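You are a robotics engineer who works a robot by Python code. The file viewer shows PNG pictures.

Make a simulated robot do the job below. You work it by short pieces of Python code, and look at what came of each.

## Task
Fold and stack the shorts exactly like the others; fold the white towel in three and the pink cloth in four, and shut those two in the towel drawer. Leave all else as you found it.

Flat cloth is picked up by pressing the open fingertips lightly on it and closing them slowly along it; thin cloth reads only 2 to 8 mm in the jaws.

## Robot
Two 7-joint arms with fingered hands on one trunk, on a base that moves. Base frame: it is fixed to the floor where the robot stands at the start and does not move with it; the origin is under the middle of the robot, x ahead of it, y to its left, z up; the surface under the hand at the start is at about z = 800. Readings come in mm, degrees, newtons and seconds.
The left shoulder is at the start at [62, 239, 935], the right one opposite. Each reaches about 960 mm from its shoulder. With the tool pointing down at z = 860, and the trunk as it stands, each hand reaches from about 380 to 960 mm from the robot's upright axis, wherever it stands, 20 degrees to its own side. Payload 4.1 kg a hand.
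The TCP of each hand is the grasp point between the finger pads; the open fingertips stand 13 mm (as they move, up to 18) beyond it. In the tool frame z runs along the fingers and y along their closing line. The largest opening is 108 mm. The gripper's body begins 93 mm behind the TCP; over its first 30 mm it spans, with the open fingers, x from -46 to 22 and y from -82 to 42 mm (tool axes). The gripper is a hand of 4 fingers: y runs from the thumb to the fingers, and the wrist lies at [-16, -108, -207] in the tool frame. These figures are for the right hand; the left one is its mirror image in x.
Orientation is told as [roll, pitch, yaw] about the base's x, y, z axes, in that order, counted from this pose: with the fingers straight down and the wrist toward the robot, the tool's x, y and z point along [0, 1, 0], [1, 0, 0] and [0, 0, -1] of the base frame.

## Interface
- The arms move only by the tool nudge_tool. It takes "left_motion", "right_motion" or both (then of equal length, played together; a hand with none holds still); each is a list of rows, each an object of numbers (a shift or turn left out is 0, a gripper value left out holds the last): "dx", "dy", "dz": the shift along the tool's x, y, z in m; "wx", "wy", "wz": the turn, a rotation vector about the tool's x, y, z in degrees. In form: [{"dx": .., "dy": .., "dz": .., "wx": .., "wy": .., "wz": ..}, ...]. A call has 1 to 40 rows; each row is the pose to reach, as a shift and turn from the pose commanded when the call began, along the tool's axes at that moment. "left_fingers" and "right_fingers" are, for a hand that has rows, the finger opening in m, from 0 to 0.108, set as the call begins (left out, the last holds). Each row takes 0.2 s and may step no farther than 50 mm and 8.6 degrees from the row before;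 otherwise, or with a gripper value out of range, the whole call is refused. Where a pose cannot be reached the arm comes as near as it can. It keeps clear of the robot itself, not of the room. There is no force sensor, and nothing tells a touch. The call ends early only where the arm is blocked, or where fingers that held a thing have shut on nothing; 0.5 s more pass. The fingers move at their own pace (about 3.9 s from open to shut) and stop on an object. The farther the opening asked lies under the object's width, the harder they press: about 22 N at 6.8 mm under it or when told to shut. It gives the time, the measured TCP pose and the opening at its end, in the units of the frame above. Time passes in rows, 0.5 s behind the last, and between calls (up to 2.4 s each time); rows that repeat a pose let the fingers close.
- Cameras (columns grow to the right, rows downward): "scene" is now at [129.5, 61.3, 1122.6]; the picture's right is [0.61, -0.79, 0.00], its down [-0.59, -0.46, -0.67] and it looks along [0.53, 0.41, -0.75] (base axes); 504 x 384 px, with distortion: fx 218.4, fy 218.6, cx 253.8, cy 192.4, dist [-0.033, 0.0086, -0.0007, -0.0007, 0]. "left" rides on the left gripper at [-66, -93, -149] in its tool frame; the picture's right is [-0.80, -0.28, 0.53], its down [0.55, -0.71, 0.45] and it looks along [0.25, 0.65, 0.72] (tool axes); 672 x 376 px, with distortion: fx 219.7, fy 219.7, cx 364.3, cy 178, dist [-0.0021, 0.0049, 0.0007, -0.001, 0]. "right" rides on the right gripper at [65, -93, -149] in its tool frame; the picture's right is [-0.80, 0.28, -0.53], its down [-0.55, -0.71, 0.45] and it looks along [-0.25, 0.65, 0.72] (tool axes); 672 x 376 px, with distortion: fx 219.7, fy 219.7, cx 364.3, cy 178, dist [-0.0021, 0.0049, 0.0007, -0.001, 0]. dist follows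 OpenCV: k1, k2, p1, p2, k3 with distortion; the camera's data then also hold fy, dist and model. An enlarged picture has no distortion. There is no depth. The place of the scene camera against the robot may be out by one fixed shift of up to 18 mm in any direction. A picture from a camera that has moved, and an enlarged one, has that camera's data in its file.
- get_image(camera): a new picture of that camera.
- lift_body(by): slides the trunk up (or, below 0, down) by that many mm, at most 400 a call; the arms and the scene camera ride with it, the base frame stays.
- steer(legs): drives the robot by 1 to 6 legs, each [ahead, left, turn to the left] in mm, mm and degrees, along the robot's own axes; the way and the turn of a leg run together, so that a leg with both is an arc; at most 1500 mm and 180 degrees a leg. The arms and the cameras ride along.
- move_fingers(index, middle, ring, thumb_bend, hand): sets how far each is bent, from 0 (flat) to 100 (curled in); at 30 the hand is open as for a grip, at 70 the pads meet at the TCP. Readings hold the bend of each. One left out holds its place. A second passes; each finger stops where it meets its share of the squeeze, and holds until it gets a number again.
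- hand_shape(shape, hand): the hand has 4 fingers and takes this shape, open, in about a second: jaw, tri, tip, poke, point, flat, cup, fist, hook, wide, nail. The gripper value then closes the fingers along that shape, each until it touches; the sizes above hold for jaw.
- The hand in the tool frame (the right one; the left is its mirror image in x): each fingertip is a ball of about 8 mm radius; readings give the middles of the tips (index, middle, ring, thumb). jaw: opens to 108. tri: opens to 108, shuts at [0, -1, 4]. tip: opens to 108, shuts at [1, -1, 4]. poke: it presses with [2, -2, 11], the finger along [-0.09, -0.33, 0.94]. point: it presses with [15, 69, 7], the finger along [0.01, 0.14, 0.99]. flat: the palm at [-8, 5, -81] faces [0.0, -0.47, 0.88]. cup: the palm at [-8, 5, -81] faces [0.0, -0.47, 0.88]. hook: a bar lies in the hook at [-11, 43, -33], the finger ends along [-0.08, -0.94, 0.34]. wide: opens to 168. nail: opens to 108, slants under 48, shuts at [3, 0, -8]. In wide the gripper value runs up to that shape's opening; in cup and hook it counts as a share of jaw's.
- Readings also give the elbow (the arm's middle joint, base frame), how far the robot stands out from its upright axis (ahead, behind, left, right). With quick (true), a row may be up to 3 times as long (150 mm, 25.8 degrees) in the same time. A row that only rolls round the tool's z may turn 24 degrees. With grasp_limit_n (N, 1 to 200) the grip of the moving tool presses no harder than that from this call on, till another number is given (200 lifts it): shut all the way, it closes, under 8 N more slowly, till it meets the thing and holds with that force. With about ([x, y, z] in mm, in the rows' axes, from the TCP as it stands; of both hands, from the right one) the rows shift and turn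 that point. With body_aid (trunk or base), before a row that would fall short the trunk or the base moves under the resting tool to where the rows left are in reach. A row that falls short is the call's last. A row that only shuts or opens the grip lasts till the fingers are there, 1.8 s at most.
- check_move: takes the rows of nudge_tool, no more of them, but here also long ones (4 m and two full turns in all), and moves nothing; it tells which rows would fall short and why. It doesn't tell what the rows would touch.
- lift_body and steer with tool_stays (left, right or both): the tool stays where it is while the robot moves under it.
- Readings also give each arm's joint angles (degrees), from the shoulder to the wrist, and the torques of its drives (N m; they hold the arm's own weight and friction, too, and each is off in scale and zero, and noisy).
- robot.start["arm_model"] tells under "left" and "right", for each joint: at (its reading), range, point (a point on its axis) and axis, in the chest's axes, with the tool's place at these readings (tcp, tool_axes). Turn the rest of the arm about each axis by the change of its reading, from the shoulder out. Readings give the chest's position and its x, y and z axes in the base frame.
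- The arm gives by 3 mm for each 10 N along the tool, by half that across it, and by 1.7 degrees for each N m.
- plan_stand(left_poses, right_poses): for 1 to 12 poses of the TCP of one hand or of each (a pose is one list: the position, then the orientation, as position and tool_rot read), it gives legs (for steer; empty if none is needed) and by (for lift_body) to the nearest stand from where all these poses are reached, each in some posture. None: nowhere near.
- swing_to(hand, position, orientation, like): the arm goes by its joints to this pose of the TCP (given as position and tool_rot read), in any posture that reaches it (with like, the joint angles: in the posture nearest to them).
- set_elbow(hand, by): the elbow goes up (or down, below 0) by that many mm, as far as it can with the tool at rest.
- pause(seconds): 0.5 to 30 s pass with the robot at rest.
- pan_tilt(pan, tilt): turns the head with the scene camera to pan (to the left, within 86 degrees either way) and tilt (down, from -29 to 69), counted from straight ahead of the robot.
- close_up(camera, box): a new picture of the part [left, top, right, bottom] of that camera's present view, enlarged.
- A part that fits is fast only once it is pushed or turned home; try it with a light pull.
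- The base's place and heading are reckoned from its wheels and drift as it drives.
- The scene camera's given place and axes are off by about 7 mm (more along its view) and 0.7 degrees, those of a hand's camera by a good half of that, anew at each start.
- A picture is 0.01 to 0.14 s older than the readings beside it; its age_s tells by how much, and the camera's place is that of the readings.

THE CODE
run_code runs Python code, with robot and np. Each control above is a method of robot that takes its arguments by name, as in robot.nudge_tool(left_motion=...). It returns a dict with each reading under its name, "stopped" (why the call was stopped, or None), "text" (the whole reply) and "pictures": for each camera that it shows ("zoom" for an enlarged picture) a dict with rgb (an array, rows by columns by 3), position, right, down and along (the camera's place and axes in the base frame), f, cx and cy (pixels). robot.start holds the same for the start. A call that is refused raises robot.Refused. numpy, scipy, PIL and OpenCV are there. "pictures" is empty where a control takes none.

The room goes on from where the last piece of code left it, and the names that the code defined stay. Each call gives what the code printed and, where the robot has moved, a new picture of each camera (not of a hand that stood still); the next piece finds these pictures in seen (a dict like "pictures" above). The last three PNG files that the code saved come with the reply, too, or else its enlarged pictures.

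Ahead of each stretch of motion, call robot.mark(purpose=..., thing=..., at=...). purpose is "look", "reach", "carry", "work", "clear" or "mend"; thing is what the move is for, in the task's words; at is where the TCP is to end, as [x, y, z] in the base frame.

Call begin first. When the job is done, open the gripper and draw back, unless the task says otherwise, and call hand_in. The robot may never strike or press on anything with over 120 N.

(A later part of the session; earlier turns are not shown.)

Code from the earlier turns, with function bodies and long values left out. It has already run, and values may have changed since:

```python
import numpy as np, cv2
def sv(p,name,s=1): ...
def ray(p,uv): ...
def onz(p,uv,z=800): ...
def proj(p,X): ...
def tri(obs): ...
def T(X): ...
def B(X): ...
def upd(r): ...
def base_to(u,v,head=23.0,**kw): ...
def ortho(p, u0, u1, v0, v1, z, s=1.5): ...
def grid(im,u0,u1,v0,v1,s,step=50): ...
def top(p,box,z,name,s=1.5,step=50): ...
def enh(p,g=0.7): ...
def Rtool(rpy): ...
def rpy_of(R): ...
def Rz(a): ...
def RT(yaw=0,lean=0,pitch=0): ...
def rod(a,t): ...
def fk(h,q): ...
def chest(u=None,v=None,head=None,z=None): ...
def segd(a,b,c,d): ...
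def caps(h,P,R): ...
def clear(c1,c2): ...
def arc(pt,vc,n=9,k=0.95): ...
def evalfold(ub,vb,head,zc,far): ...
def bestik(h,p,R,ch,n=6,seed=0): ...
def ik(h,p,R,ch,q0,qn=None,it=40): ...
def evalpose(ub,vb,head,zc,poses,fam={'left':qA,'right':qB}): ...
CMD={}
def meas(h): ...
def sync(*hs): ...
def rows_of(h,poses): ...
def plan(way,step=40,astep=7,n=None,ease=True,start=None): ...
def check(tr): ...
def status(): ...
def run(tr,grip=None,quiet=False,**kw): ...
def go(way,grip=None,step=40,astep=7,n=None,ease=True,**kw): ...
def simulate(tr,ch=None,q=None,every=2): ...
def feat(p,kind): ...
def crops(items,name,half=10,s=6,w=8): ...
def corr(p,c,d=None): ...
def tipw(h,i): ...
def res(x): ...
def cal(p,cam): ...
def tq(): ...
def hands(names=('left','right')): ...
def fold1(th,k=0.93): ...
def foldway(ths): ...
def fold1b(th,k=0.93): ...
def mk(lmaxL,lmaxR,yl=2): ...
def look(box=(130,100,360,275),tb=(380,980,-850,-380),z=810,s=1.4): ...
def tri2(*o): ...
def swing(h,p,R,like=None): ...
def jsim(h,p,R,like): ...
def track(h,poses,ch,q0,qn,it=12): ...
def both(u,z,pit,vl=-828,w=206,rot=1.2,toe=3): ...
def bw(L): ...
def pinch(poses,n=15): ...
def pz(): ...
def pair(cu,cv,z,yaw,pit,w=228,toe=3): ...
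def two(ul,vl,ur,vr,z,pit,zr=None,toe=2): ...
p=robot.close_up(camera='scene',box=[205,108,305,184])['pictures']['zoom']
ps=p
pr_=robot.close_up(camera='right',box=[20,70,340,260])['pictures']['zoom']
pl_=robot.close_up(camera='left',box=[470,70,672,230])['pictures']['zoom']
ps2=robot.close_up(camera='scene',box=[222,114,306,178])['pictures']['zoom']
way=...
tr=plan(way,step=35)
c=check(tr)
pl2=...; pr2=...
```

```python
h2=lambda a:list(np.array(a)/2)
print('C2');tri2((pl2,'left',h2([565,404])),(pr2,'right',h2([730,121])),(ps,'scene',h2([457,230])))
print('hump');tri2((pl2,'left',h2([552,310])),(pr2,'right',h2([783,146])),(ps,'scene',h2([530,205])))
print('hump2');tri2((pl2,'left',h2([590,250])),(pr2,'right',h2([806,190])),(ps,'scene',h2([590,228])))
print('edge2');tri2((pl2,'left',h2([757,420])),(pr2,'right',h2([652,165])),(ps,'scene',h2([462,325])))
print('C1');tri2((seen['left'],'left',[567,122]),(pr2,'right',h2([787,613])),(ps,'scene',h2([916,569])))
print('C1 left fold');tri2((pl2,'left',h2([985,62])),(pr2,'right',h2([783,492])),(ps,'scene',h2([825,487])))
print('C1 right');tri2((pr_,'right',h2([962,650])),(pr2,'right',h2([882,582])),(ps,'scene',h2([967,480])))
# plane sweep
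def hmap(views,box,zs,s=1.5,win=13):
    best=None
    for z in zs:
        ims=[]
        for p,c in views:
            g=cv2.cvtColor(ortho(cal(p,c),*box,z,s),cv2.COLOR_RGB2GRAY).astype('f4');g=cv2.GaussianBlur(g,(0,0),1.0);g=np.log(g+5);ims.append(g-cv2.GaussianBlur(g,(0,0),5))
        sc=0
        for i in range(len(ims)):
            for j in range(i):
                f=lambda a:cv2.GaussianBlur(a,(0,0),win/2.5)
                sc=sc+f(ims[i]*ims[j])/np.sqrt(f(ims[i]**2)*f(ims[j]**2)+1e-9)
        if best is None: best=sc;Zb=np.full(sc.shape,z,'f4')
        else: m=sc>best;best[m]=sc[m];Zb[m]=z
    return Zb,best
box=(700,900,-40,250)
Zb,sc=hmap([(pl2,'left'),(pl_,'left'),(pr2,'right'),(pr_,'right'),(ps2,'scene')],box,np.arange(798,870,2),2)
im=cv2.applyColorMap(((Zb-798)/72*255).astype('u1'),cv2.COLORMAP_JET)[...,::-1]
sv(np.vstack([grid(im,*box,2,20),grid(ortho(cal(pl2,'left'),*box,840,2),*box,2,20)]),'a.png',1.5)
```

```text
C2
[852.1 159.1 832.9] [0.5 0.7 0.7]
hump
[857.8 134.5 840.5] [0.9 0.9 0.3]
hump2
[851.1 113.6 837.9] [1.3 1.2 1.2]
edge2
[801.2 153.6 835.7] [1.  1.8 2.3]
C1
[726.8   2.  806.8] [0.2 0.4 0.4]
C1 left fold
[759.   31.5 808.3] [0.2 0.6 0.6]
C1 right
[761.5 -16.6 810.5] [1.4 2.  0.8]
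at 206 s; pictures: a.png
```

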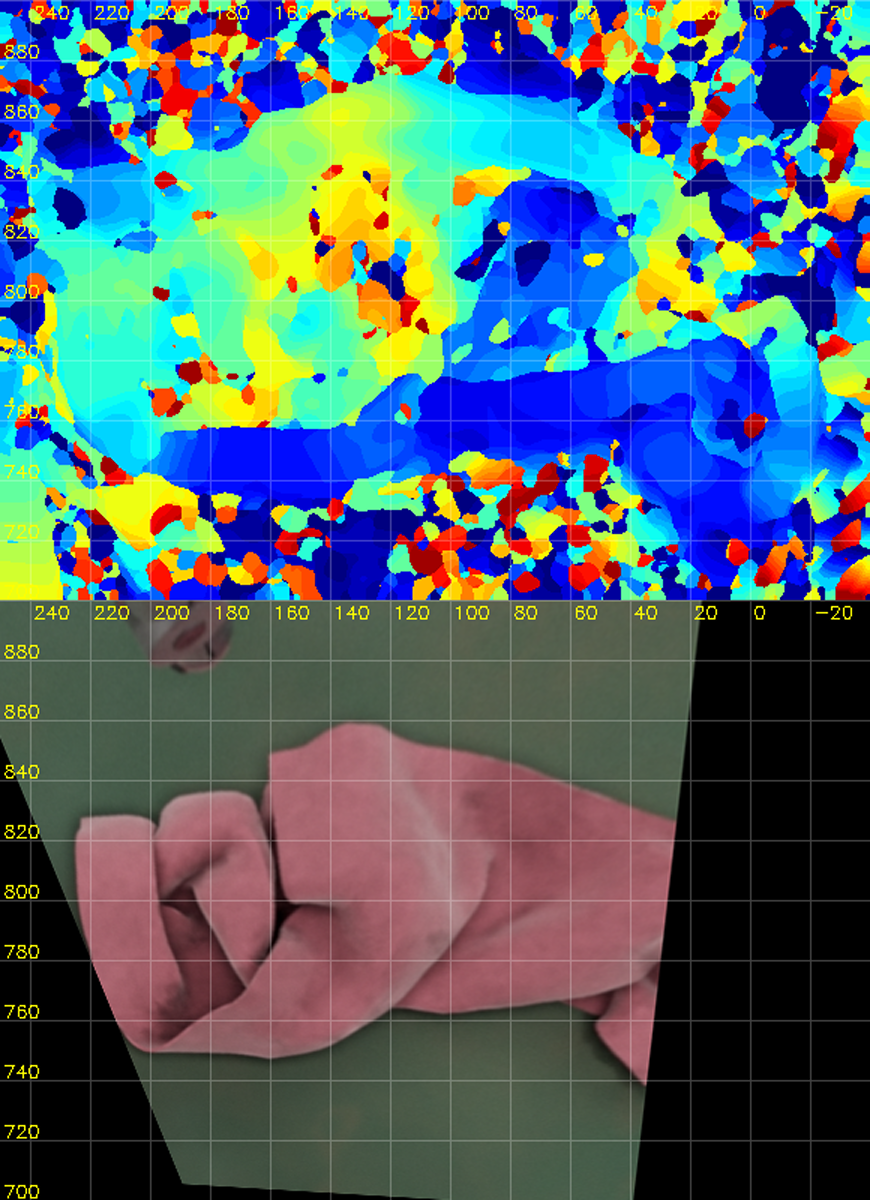

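```python
RLt=RT(-82,0,0);RRt=RT(-12,0,0.8)
way={'left':[(B([848,130,880]),RT(-78)),(B([845,127,860]),RLt),(B([845,127,835]),RLt)],'right':[(B([757,-2,860]),RT(-6)),(B([760,-1,838]),RRt),(B([760,-1,811]),RRt)]}
tr=plan(way,step=25);c=check(tr)
robot.mark(purpose='reach',thing='pink cloth',at=B([845,127,835]).tolist())
if 'every row' in c['text']:
    run(tr);tq();hands()
    sv(robot.close_up(camera='scene',box=[222,100,322,176])['pictures']['zoom'],'a.png',2)
```

```text
check: every row is in reach
left fingertips at the last pose, as now bent (base frame): [[734.0, 421.0, 831.0], [750.0, 431.0, 831.0], [765.0, 440.0, 835.0], [717.0, 469.0, 832.0]]
right fingertips at the last pose, as now bent (base frame): [[722.0, 308.0, 807.0], [725.0, 291.0, 808.0], [729.0, 273.0, 812.0], [676.0, 289.0, 808.0]]
left T [845.1 126.9 836.5] err [ 0.1 -0.1  1.5] ang 0.2 grip 34.8 q [ 70.  29. -68.  72.  96. -55. -36.] elb [ 573.  443. 1099.]
right T [760.4  -0.4 813.3] err [0.4 0.6 2.3] ang 0.2 grip 32.5 q [  86.   46. -117.  116.   32.  -67.  128.] elb [ 582. -268. 1214.]
left [28.81, 7.25, 9.77, 1.76, -0.45, 0.71, -0.07] [57.0, 58.0, 57.0, 57.0] [[-7.9, 24.9, 3.6], [10.1, 24.7, 4.2], [27.4, 25.1, 0.4], [1.8, -25.7, 3.3]]
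right [20.9, 5.3, 6.88, 0.41, -0.79, -0.27, -0.13] [59.0, 58.0, 58.0, 58.0] [[8.7, 23.0, 3.6], [-10.0, 23.6, 3.4], [-28.6, 24.2, 0.2], [-2.4, -24.8, 2.5]]
at 209 s; pictures: scene, right, left, h.png, a.png
```

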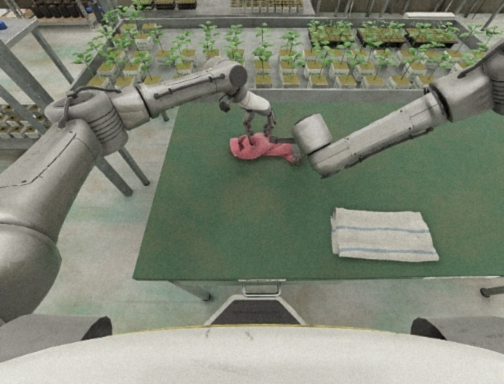

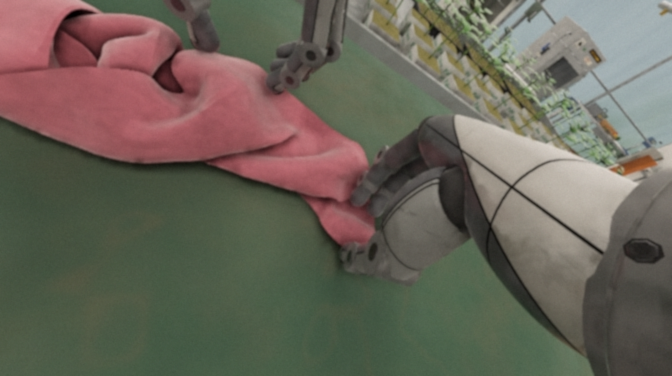

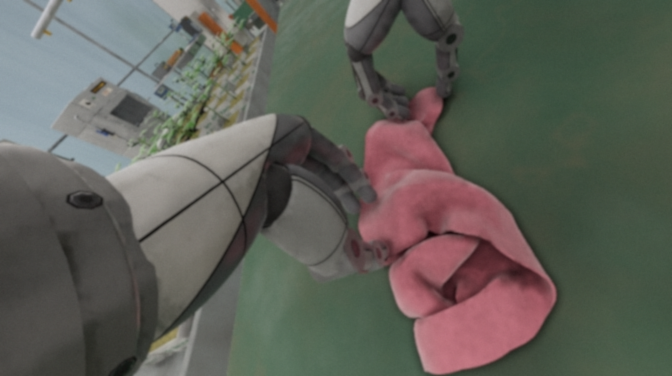

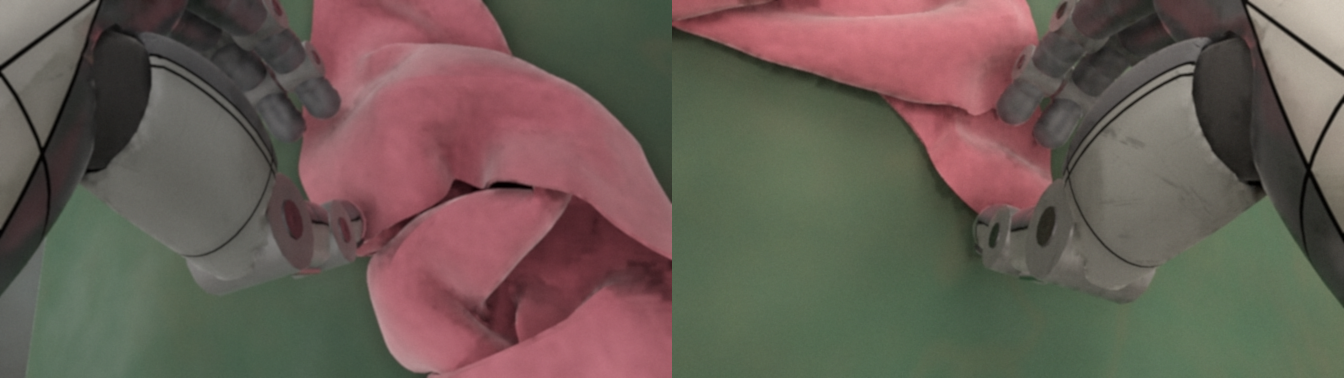

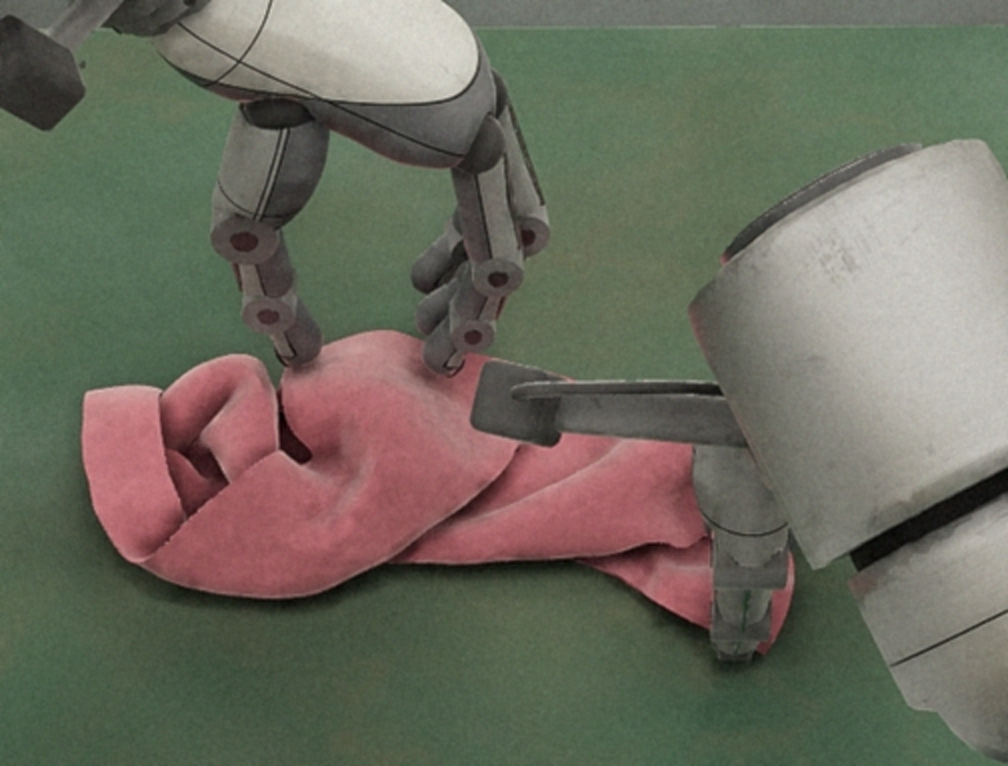

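```python
robot.mark(purpose='work',thing='pink cloth',at=B([841,127,827]).tolist())
go({'left':[(B([841,127,826]),RLt)],'right':[(B([760,-1,810.5]),RRt)]},n=2,quiet=True)
pinch(dict(CMD),9);tq();hands()
sv(robot.close_up(camera='right',box=[130,0,330,120])['pictures']['zoom'],'b.png',1.5)
sv(robot.close_up(camera='scene',box=[222,100,322,176])['pictures']['zoom'],'a.png',2)
```

```text
left T [841.  126.6 826.7] err [ 0.  -0.4  0.7] ang 0.2 grip 0.0 q [ 69.  29. -68.  73.  96. -54. -36.] elb [ 570.  445. 1093.]
right T [761.    0.7 813.8] err [1.  1.7 3.3] ang 0.4 grip 0.0 q [  86.   46. -117.  116.   32.  -67.  128.] elb [ 582. -268. 1214.]
left [28.45, 6.85, 9.66, 1.39, -0.48, 0.67, -0.09] [69.0, 71.0, 72.0, 70.0] [[-7.8, 3.5, 5.4], [9.1, 1.5, 3.8], [27.8, 0.2, -0.1], [-1.8, -10.8, 3.7]]
right [19.82, 6.62, 5.26, 0.21, -0.1, -0.48, -0.31] [70.0, 71.0, 72.0, 70.0] [[5.9, 5.6, 4.8], [-11.0, 2.9, 4.1], [-28.8, -0.8, 0.9], [0.7, -5.2, 3.1]]
at 214 s; pictures: scene, right, left, h.png, b.png, a.png
```

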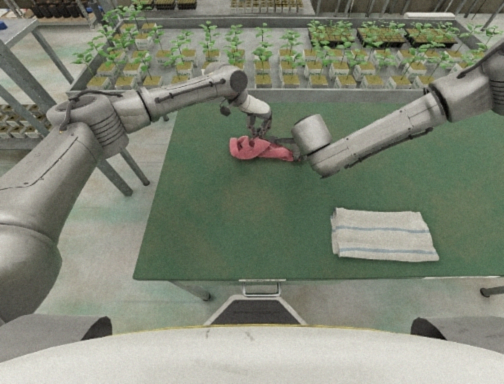

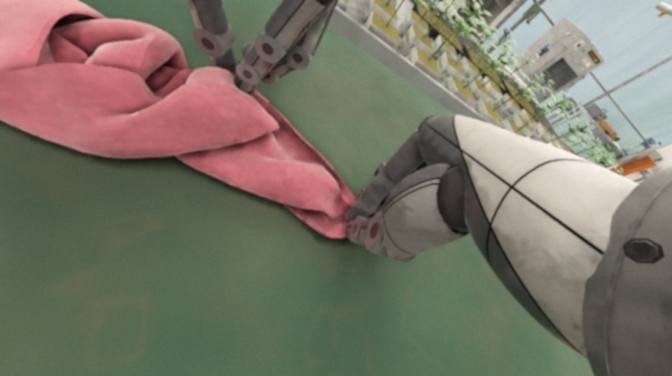

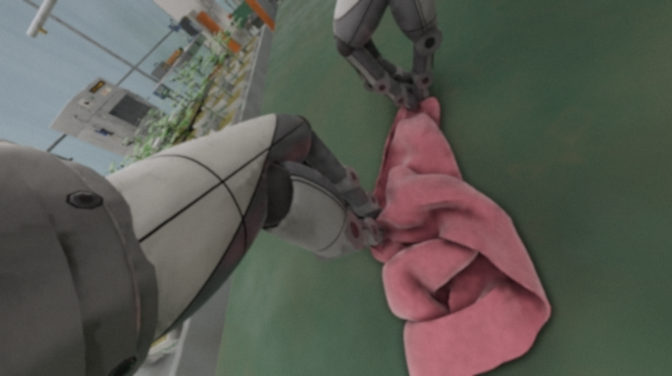

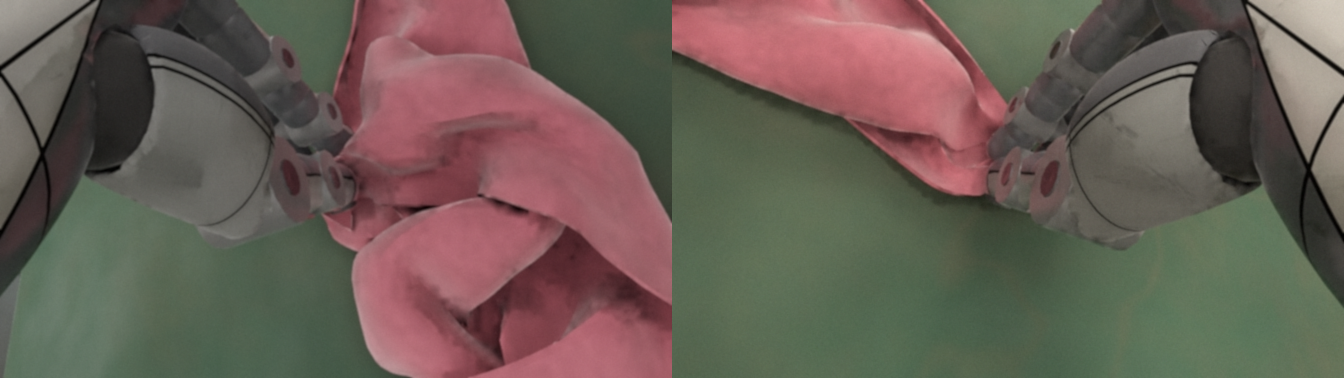

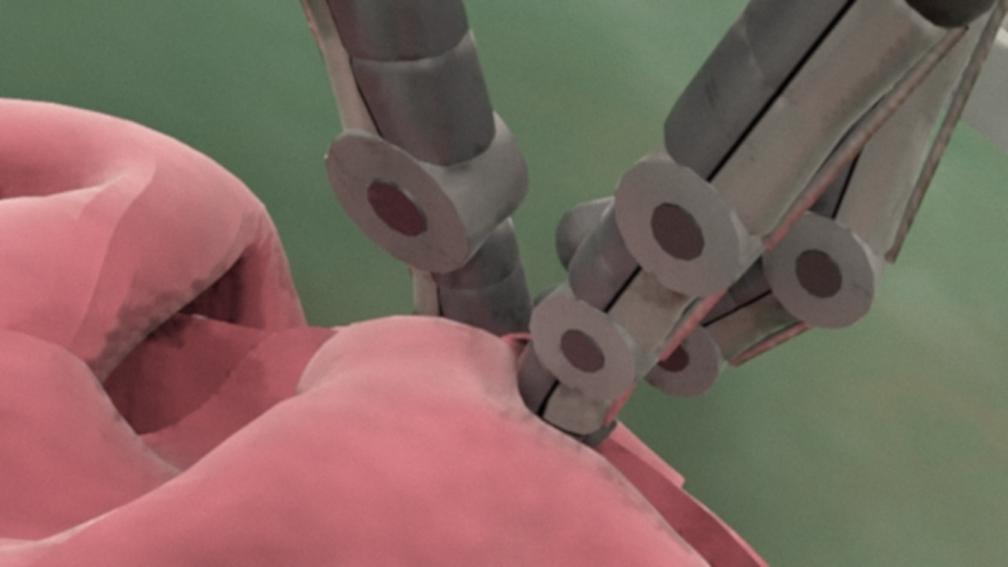

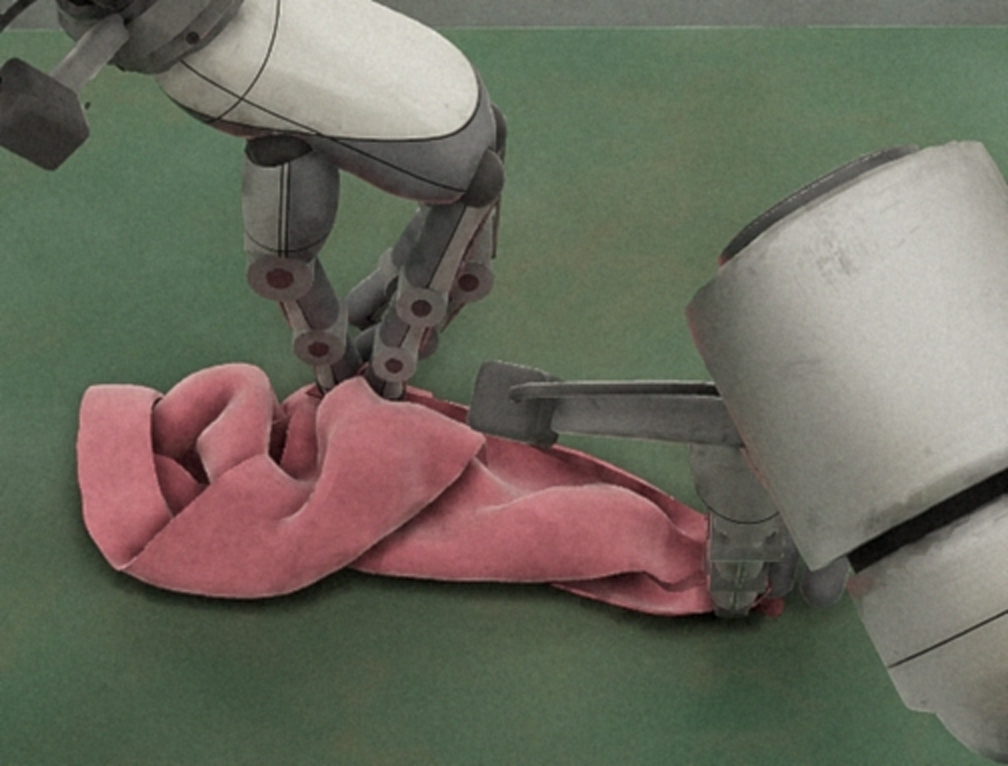

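```python
robot.mark(purpose='work',thing='pink cloth',at=B([790,175,960]).tolist())
way={'left':[(B([830,140,875]),RT(-76)),(B([790,178,960]),RT(-55))],'right':[(B([762,6,868]),RT(-6)),(B([765,28,960]),RT(15))]}
tr=plan(way,step=18);c=check(tr)
if 'every row' in c['text']:
    run(tr);tq();hands()
    sv(robot.close_up(camera='scene',box=[190,70,340,190])['pictures']['zoom'],'a.png',2)
```

```text
check: every row is in reach
left fingertips at the last pose, as now bent (base frame): [[656.0, 464.0, 955.0], [663.0, 479.0, 956.0], [672.0, 496.0, 961.0], [648.0, 477.0, 956.0]]
right fingertips at the last pose, as now bent (base frame): [[694.0, 333.0, 955.0], [702.0, 317.0, 956.0], [710.0, 302.0, 959.0], [688.0, 321.0, 957.0]]
left T [790.  178.3 960.5] err [-0.   0.3  0.5] ang 0.1 grip 0.0 q [ 73.  49. -69. 108.  73. -54.  19.] elb [ 536.  556. 1164.]
right T [764.5  28.5 960.6] err [-0.5  0.5  0.6] ang 0.4 grip 0.0 q [ 104.   56. -116.  123.   44.  -48.  100.] elb [ 544. -296. 1330.]
left [25.1, 7.16, 11.21, -0.26, -0.96, 0.91, -0.13] [69.0, 71.0, 72.0, 70.0] [[-7.8, 3.5, 5.4], [9.1, 1.5, 3.8], [27.8, 0.2, -0.1], [-1.8, -10.8, 3.7]]
right [23.12, 5.79, 9.68, -1.87, -1.4, -0.21, -0.18] [70.0, 71.0, 72.0, 70.0] [[6.5, 5.4, 5.5], [-10.4, 4.5, 4.2], [-28.8, -0.8, 0.9], [0.7, -5.2, 3.1]]
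at 217 s; pictures: scene, right, left, h.png, a.png
```

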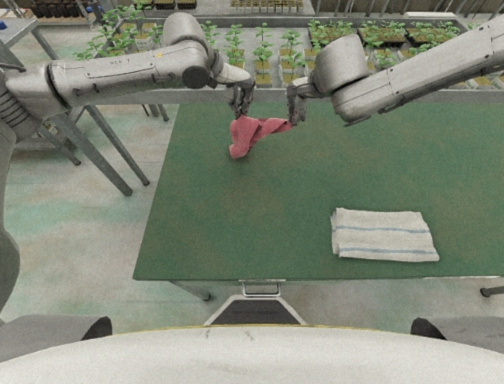

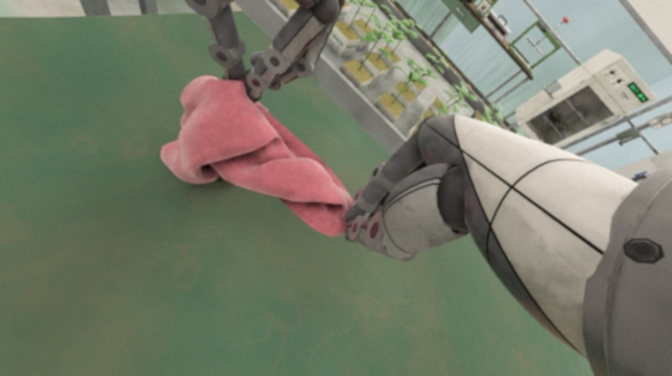

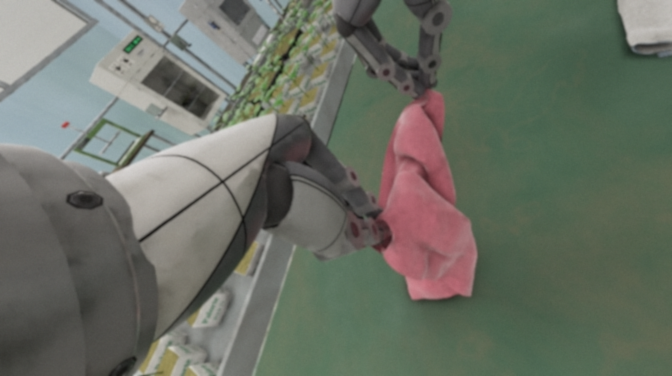

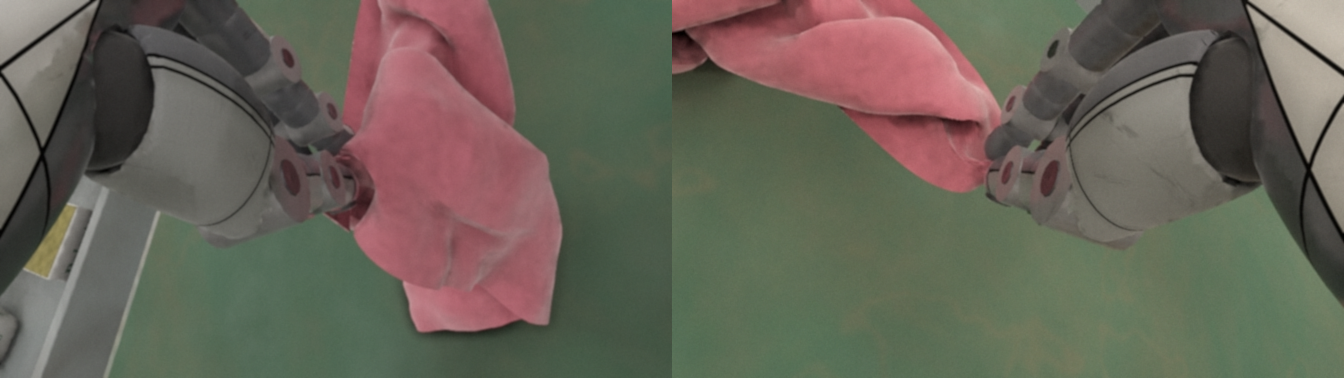

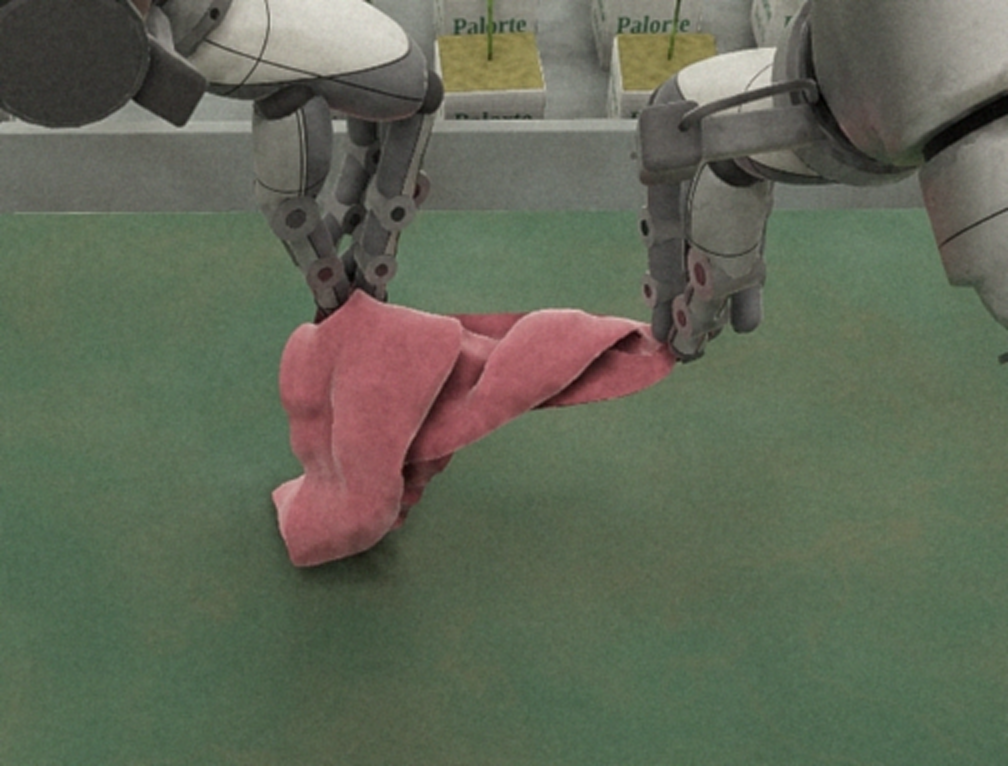

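```python
a=robot.close_up(camera='left',box=[340,185,452,275])['pictures']['zoom']
b=robot.close_up(camera='right',box=[150,45,330,195])['pictures']['zoom']
c=robot.close_up(camera='scene',box=[218,100,302,164])['pictures']['zoom']
sv(enh(a,.7),'a.png',1.8);sv(enh(b,.9),'b.png',1.8);sv(enh(c,.8),'c.png',2.4)
```

```text
at 217 s; pictures: a.png, b.png, c.png
```

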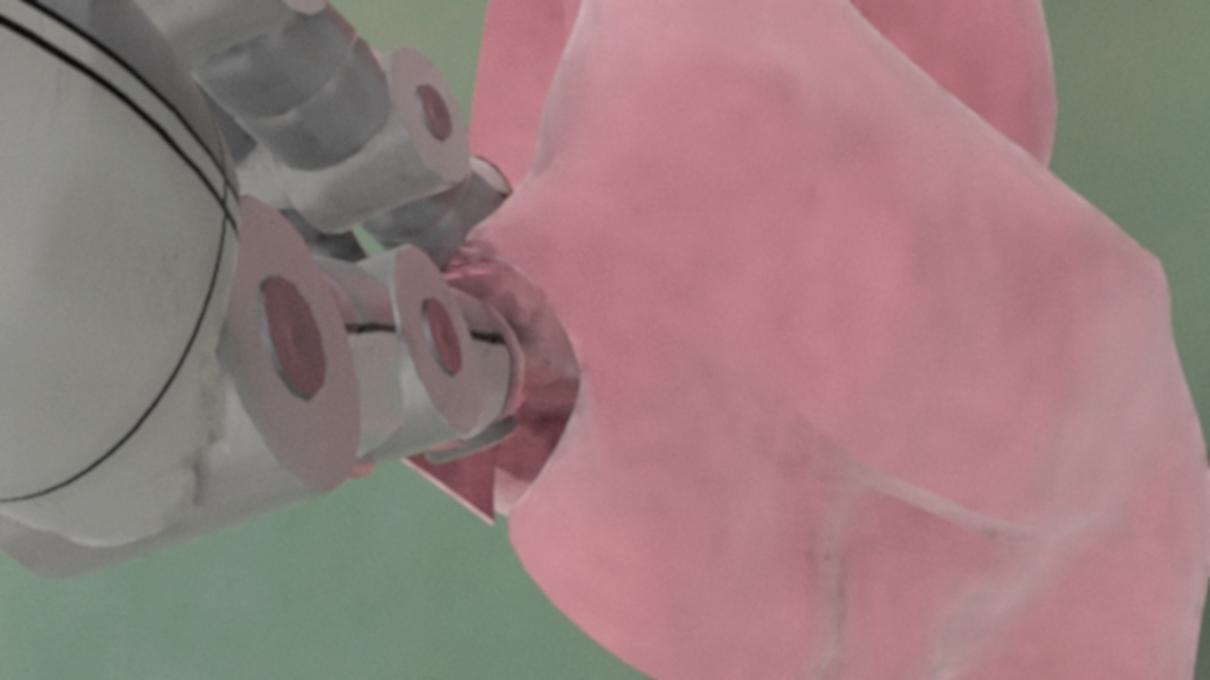

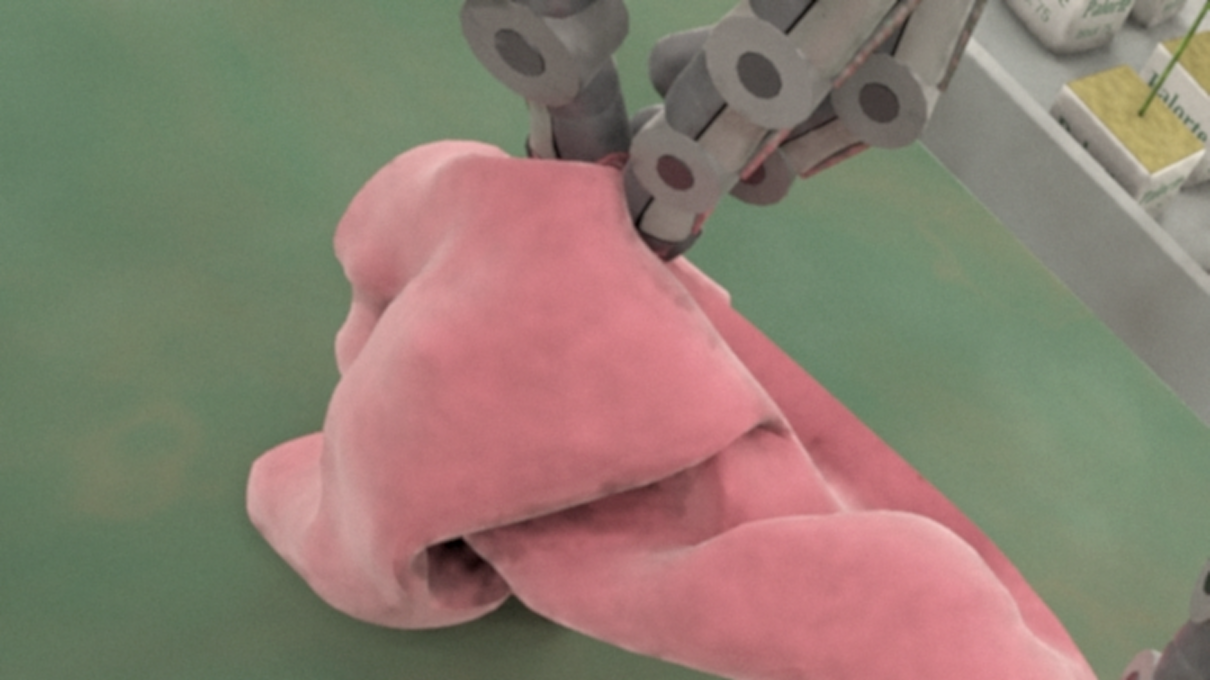

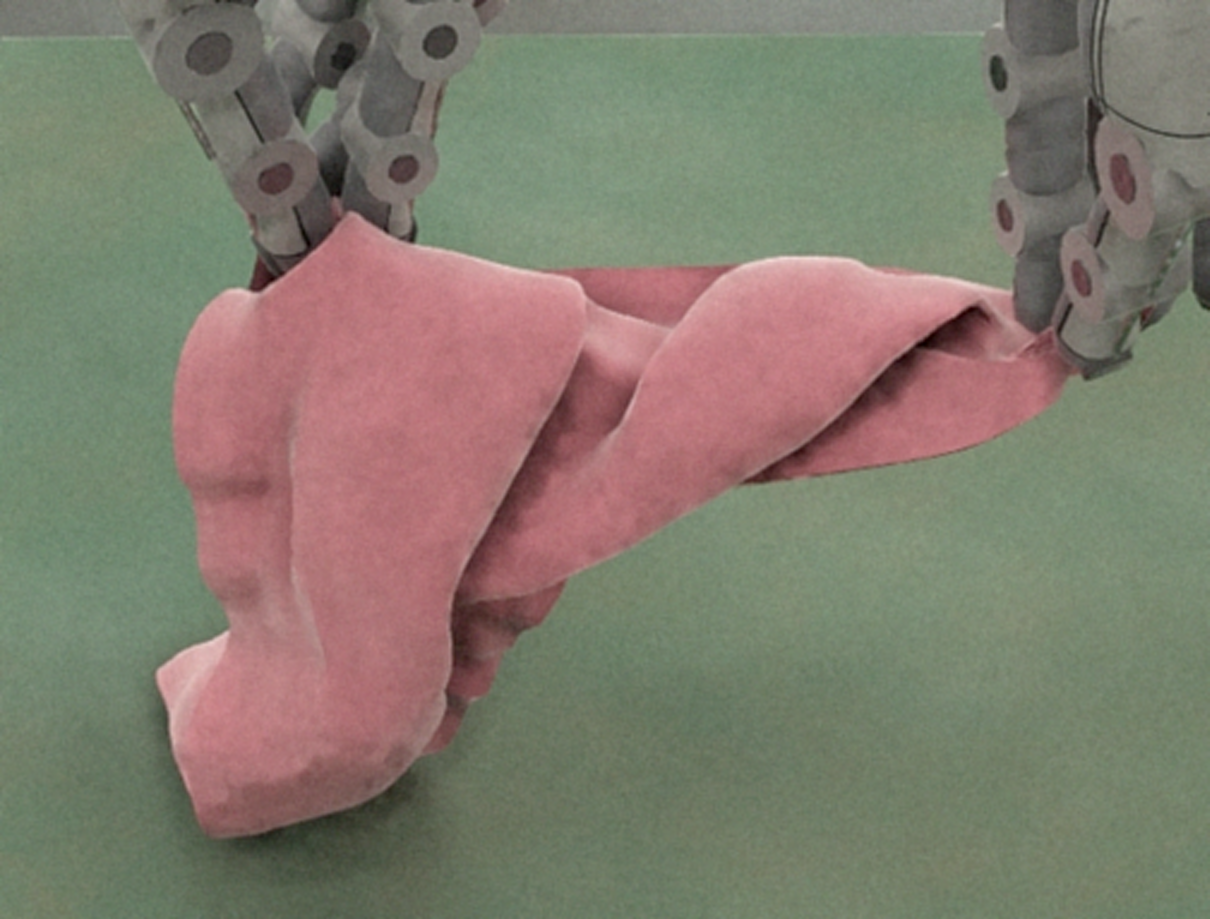

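```python
robot.mark(purpose='work',thing='pink cloth',at=B([735,200,1060]).tolist())
way={'left':[(B([735,200,1060]),RT(-40,0,8))],'right':[(B([730,24,1060]),RT(25,0,8))]}
tr=plan(way,step=18);c=check(tr)
def pinkviews(sb=(190,50,340,190)):
    sv(enh(robot.close_up(camera='scene',box=list(sb))['pictures']['zoom'],.85),'a.png',2)
    a=robot.close_up(camera='left',box=[320,40,672,340])['pictures']['zoom']
    b=robot.close_up(camera='right',box=[40,20,400,320])['pictures']['zoom']
    sv(np.hstack([enh(a,.8),enh(b,1)]),'b.png',1.1)
if 'every row' in c['text']:
    run(tr);tq();pinkviews()
```

```text
check: every row is in reach
left fingertips at the last pose, as now bent (base frame): [[599.0, 462.0, 1056.0], [602.0, 479.0, 1057.0], [606.0, 498.0, 1060.0], [588.0, 473.0, 1055.0]]
right fingertips at the last pose, as now bent (base frame): [[661.0, 315.0, 1056.0], [673.0, 303.0, 1057.0], [683.0, 288.0, 1059.0], [658.0, 303.0, 1056.0]]
left T [ 734.9  199.9 1060.3] err [-0.1 -0.1  0.3] ang 0.4 grip 0.0 q [ 73.  60. -62. 127.  60. -60.  48.] elb [ 498.  608. 1198.]
right T [ 729.1   24.1 1060.5] err [-0.9  0.1  0.5] ang 0.3 grip 0.0 q [ 112.   67. -114.  133.   43.  -44.   92.] elb [ 487. -345. 1375.]
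left [22.26, 7.15, 10.54, -1.49, -1.21, 0.61, -0.16] [69.0, 71.0, 72.0, 70.0] [[-7.8, 3.5, 5.4], [9.1, 1.5, 3.8], [27.8, 0.2, -0.1], [-1.8, -10.8, 3.7]]
right [21.0, 3.07, 9.23, -2.43, -1.24, -0.3, -0.17] [70.0, 71.0, 72.0, 70.0] [[6.5, 5.4, 5.5], [-10.4, 4.5, 4.2], [-28.8, -0.8, 0.9], [0.7, -5.2, 3.1]]
at 220 s; pictures: scene, right, left, a.png, b.png
```

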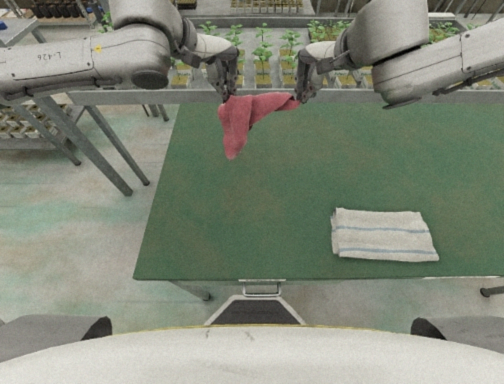

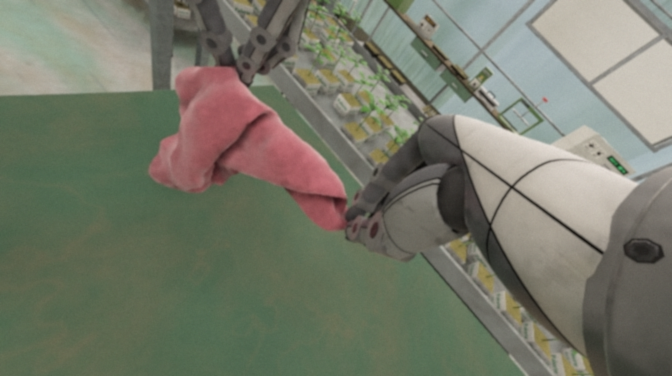

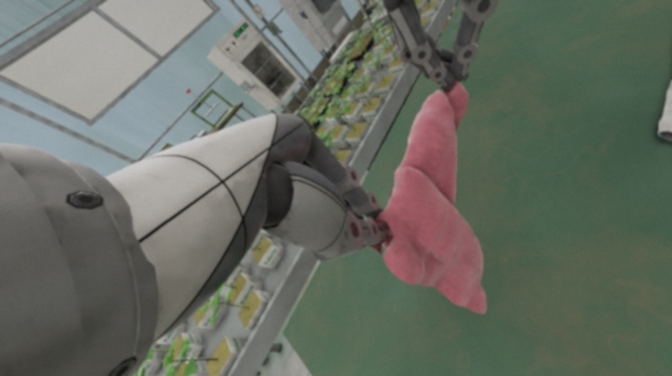

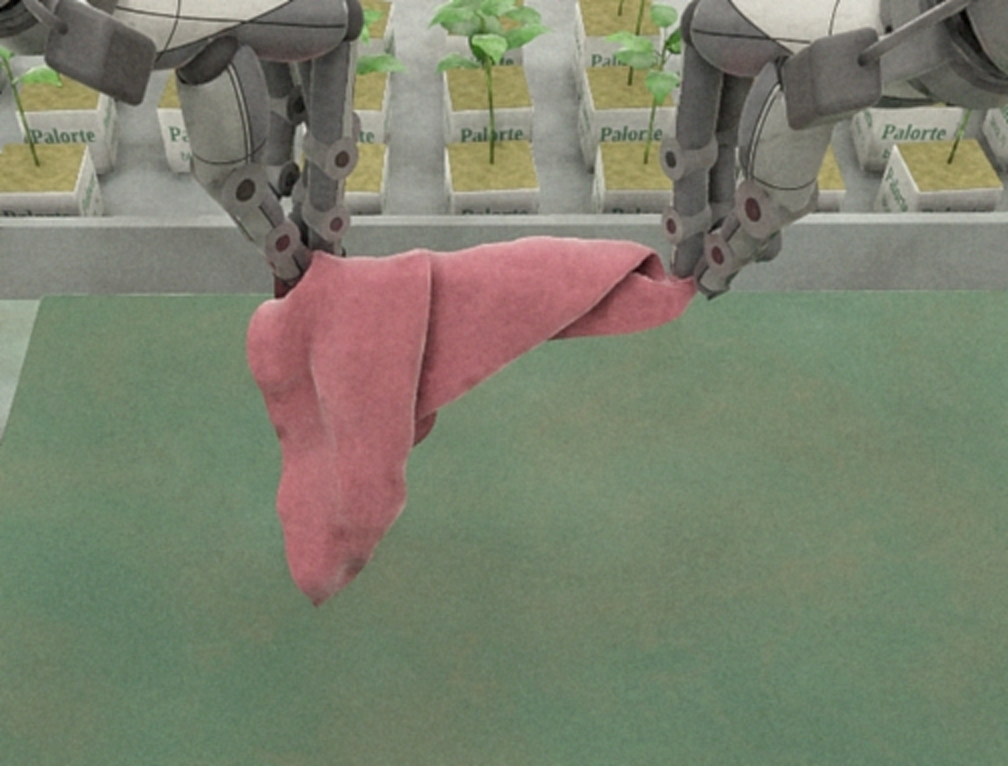

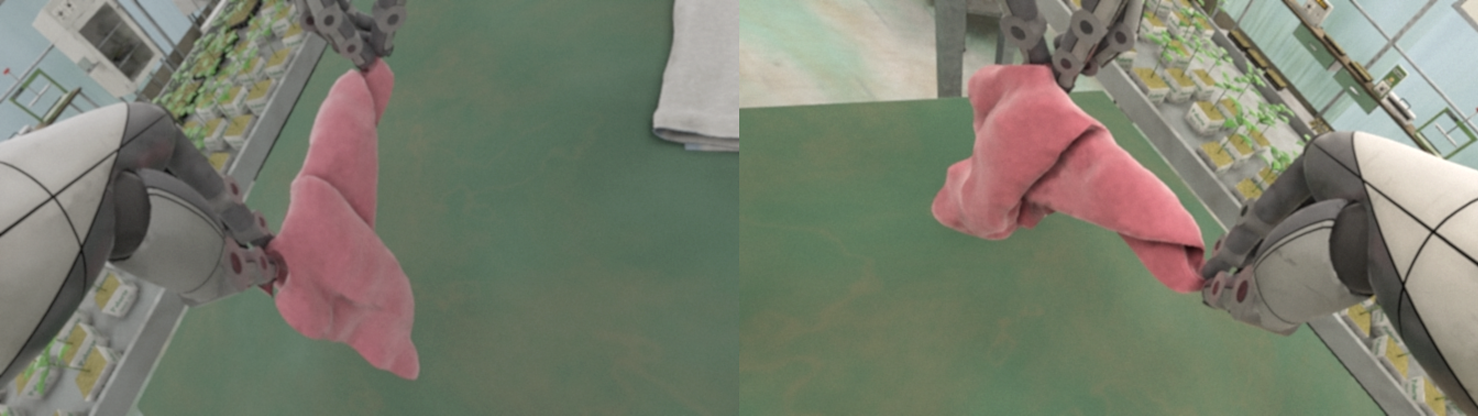

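```python
robot.mark(purpose='mend',thing='pink cloth',at=B([700,90,1150]).tolist())
go({'left':[(B([725,205,1060]),RT(-40,0,10))],'right':[(B([715,70,1130]),RT(25,0,12))]},step=22,quiet=True)
run({'left':[CMD['left']]*3},{'left':45},quiet=True)
tr=plan({'left':[(B([690,270,1060]),RT(-42,0,18)),(B([640,300,1000]),RT(-45,0,35))],'right':[(B([705,85,1150]),RT(25,0,14)),(B([700,90,1160]),RT(25,0,15))]},step=30);c=check(tr)
if 'every row' in c['text']:
    run(tr);pinkviews((190,40,350,190))
```

```text
check: every row is in reach
left fingertips at the last pose, as now bent (base frame): [[493.0, 507.0, 1014.0], [500.0, 525.0, 1014.0], [506.0, 542.0, 1018.0], [451.0, 537.0, 980.0]]
right fingertips at the last pose, as now bent (base frame): [[607.0, 365.0, 1157.0], [620.0, 352.0, 1157.0], [630.0, 337.0, 1159.0], [604.0, 352.0, 1156.0]]
left T [ 639.5  299.2 1000.2] err [-0.5 -0.8  0.2] ang 0.1 grip 46.7 q [ 20.  76. -41. 141.  17. -23.  52.] elb [ 284.  718. 1094.]
right T [ 698.9   89.5 1160.2] err [-1.1 -0.5  0.2] ang 0.2 grip 0.0 q [ 123.   64. -108.  137.   49.  -51.   98.] elb [ 474. -311. 1429.]
at 227 s; pictures: scene, right, left, a.png, b.png
```

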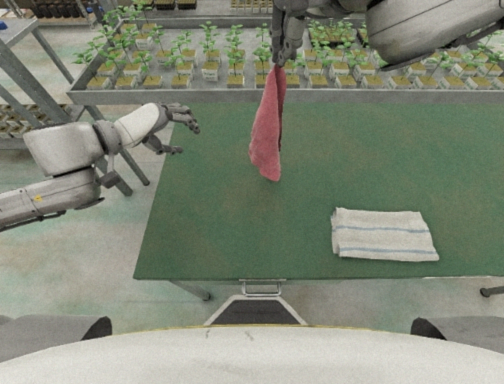

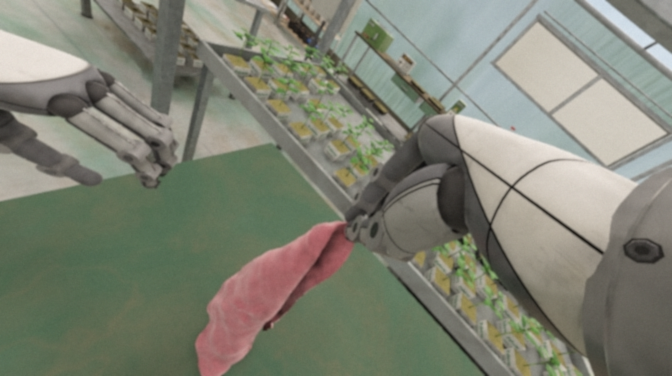

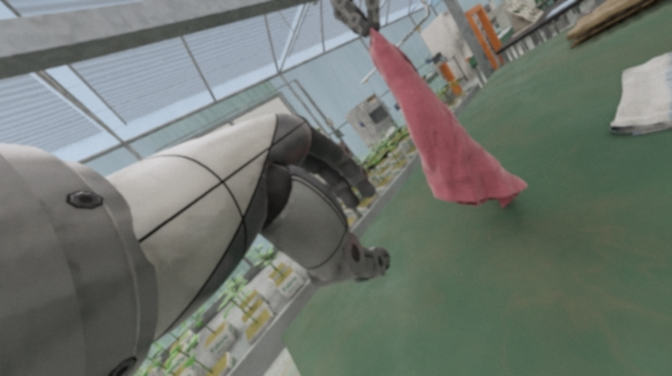

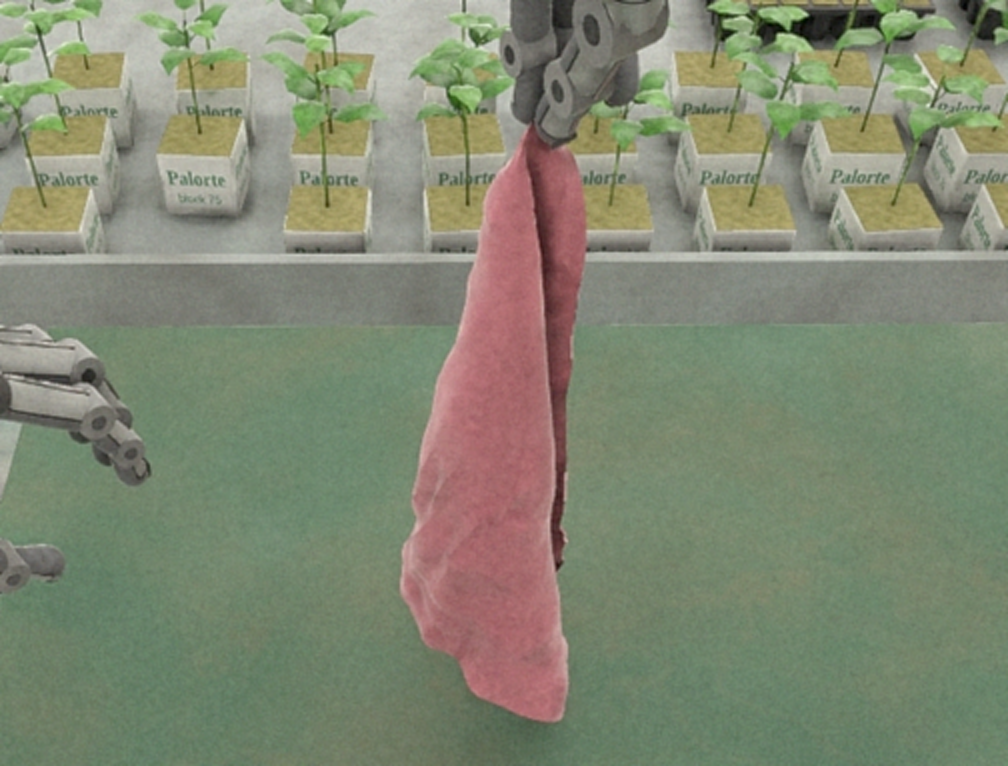

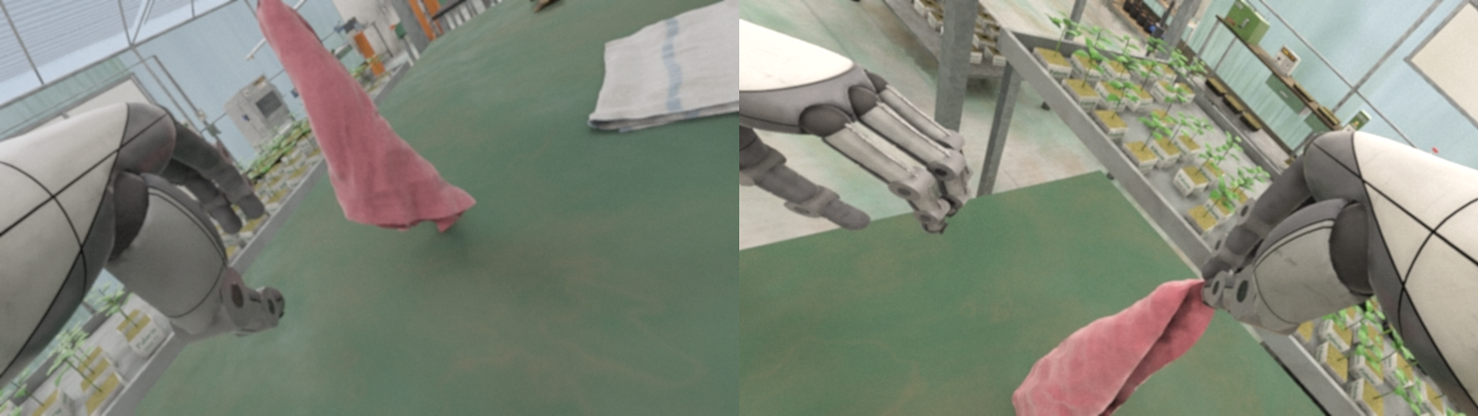

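```python
qs=robot.close_up(camera='scene',box=[225,120,310,190])['pictures']['zoom']
qr=robot.close_up(camera='right',box=[170,205,370,376])['pictures']['zoom']
ql=robot.close_up(camera='left',box=[390,100,560,230])['pictures']['zoom']
sv(enh(qs,.7),'a.png',2);sv(enh(qr,.8),'b.png',2);sv(enh(ql,.7),'c.png',2)
```

```text
at 228 s; pictures: a.png, b.png, c.png
```

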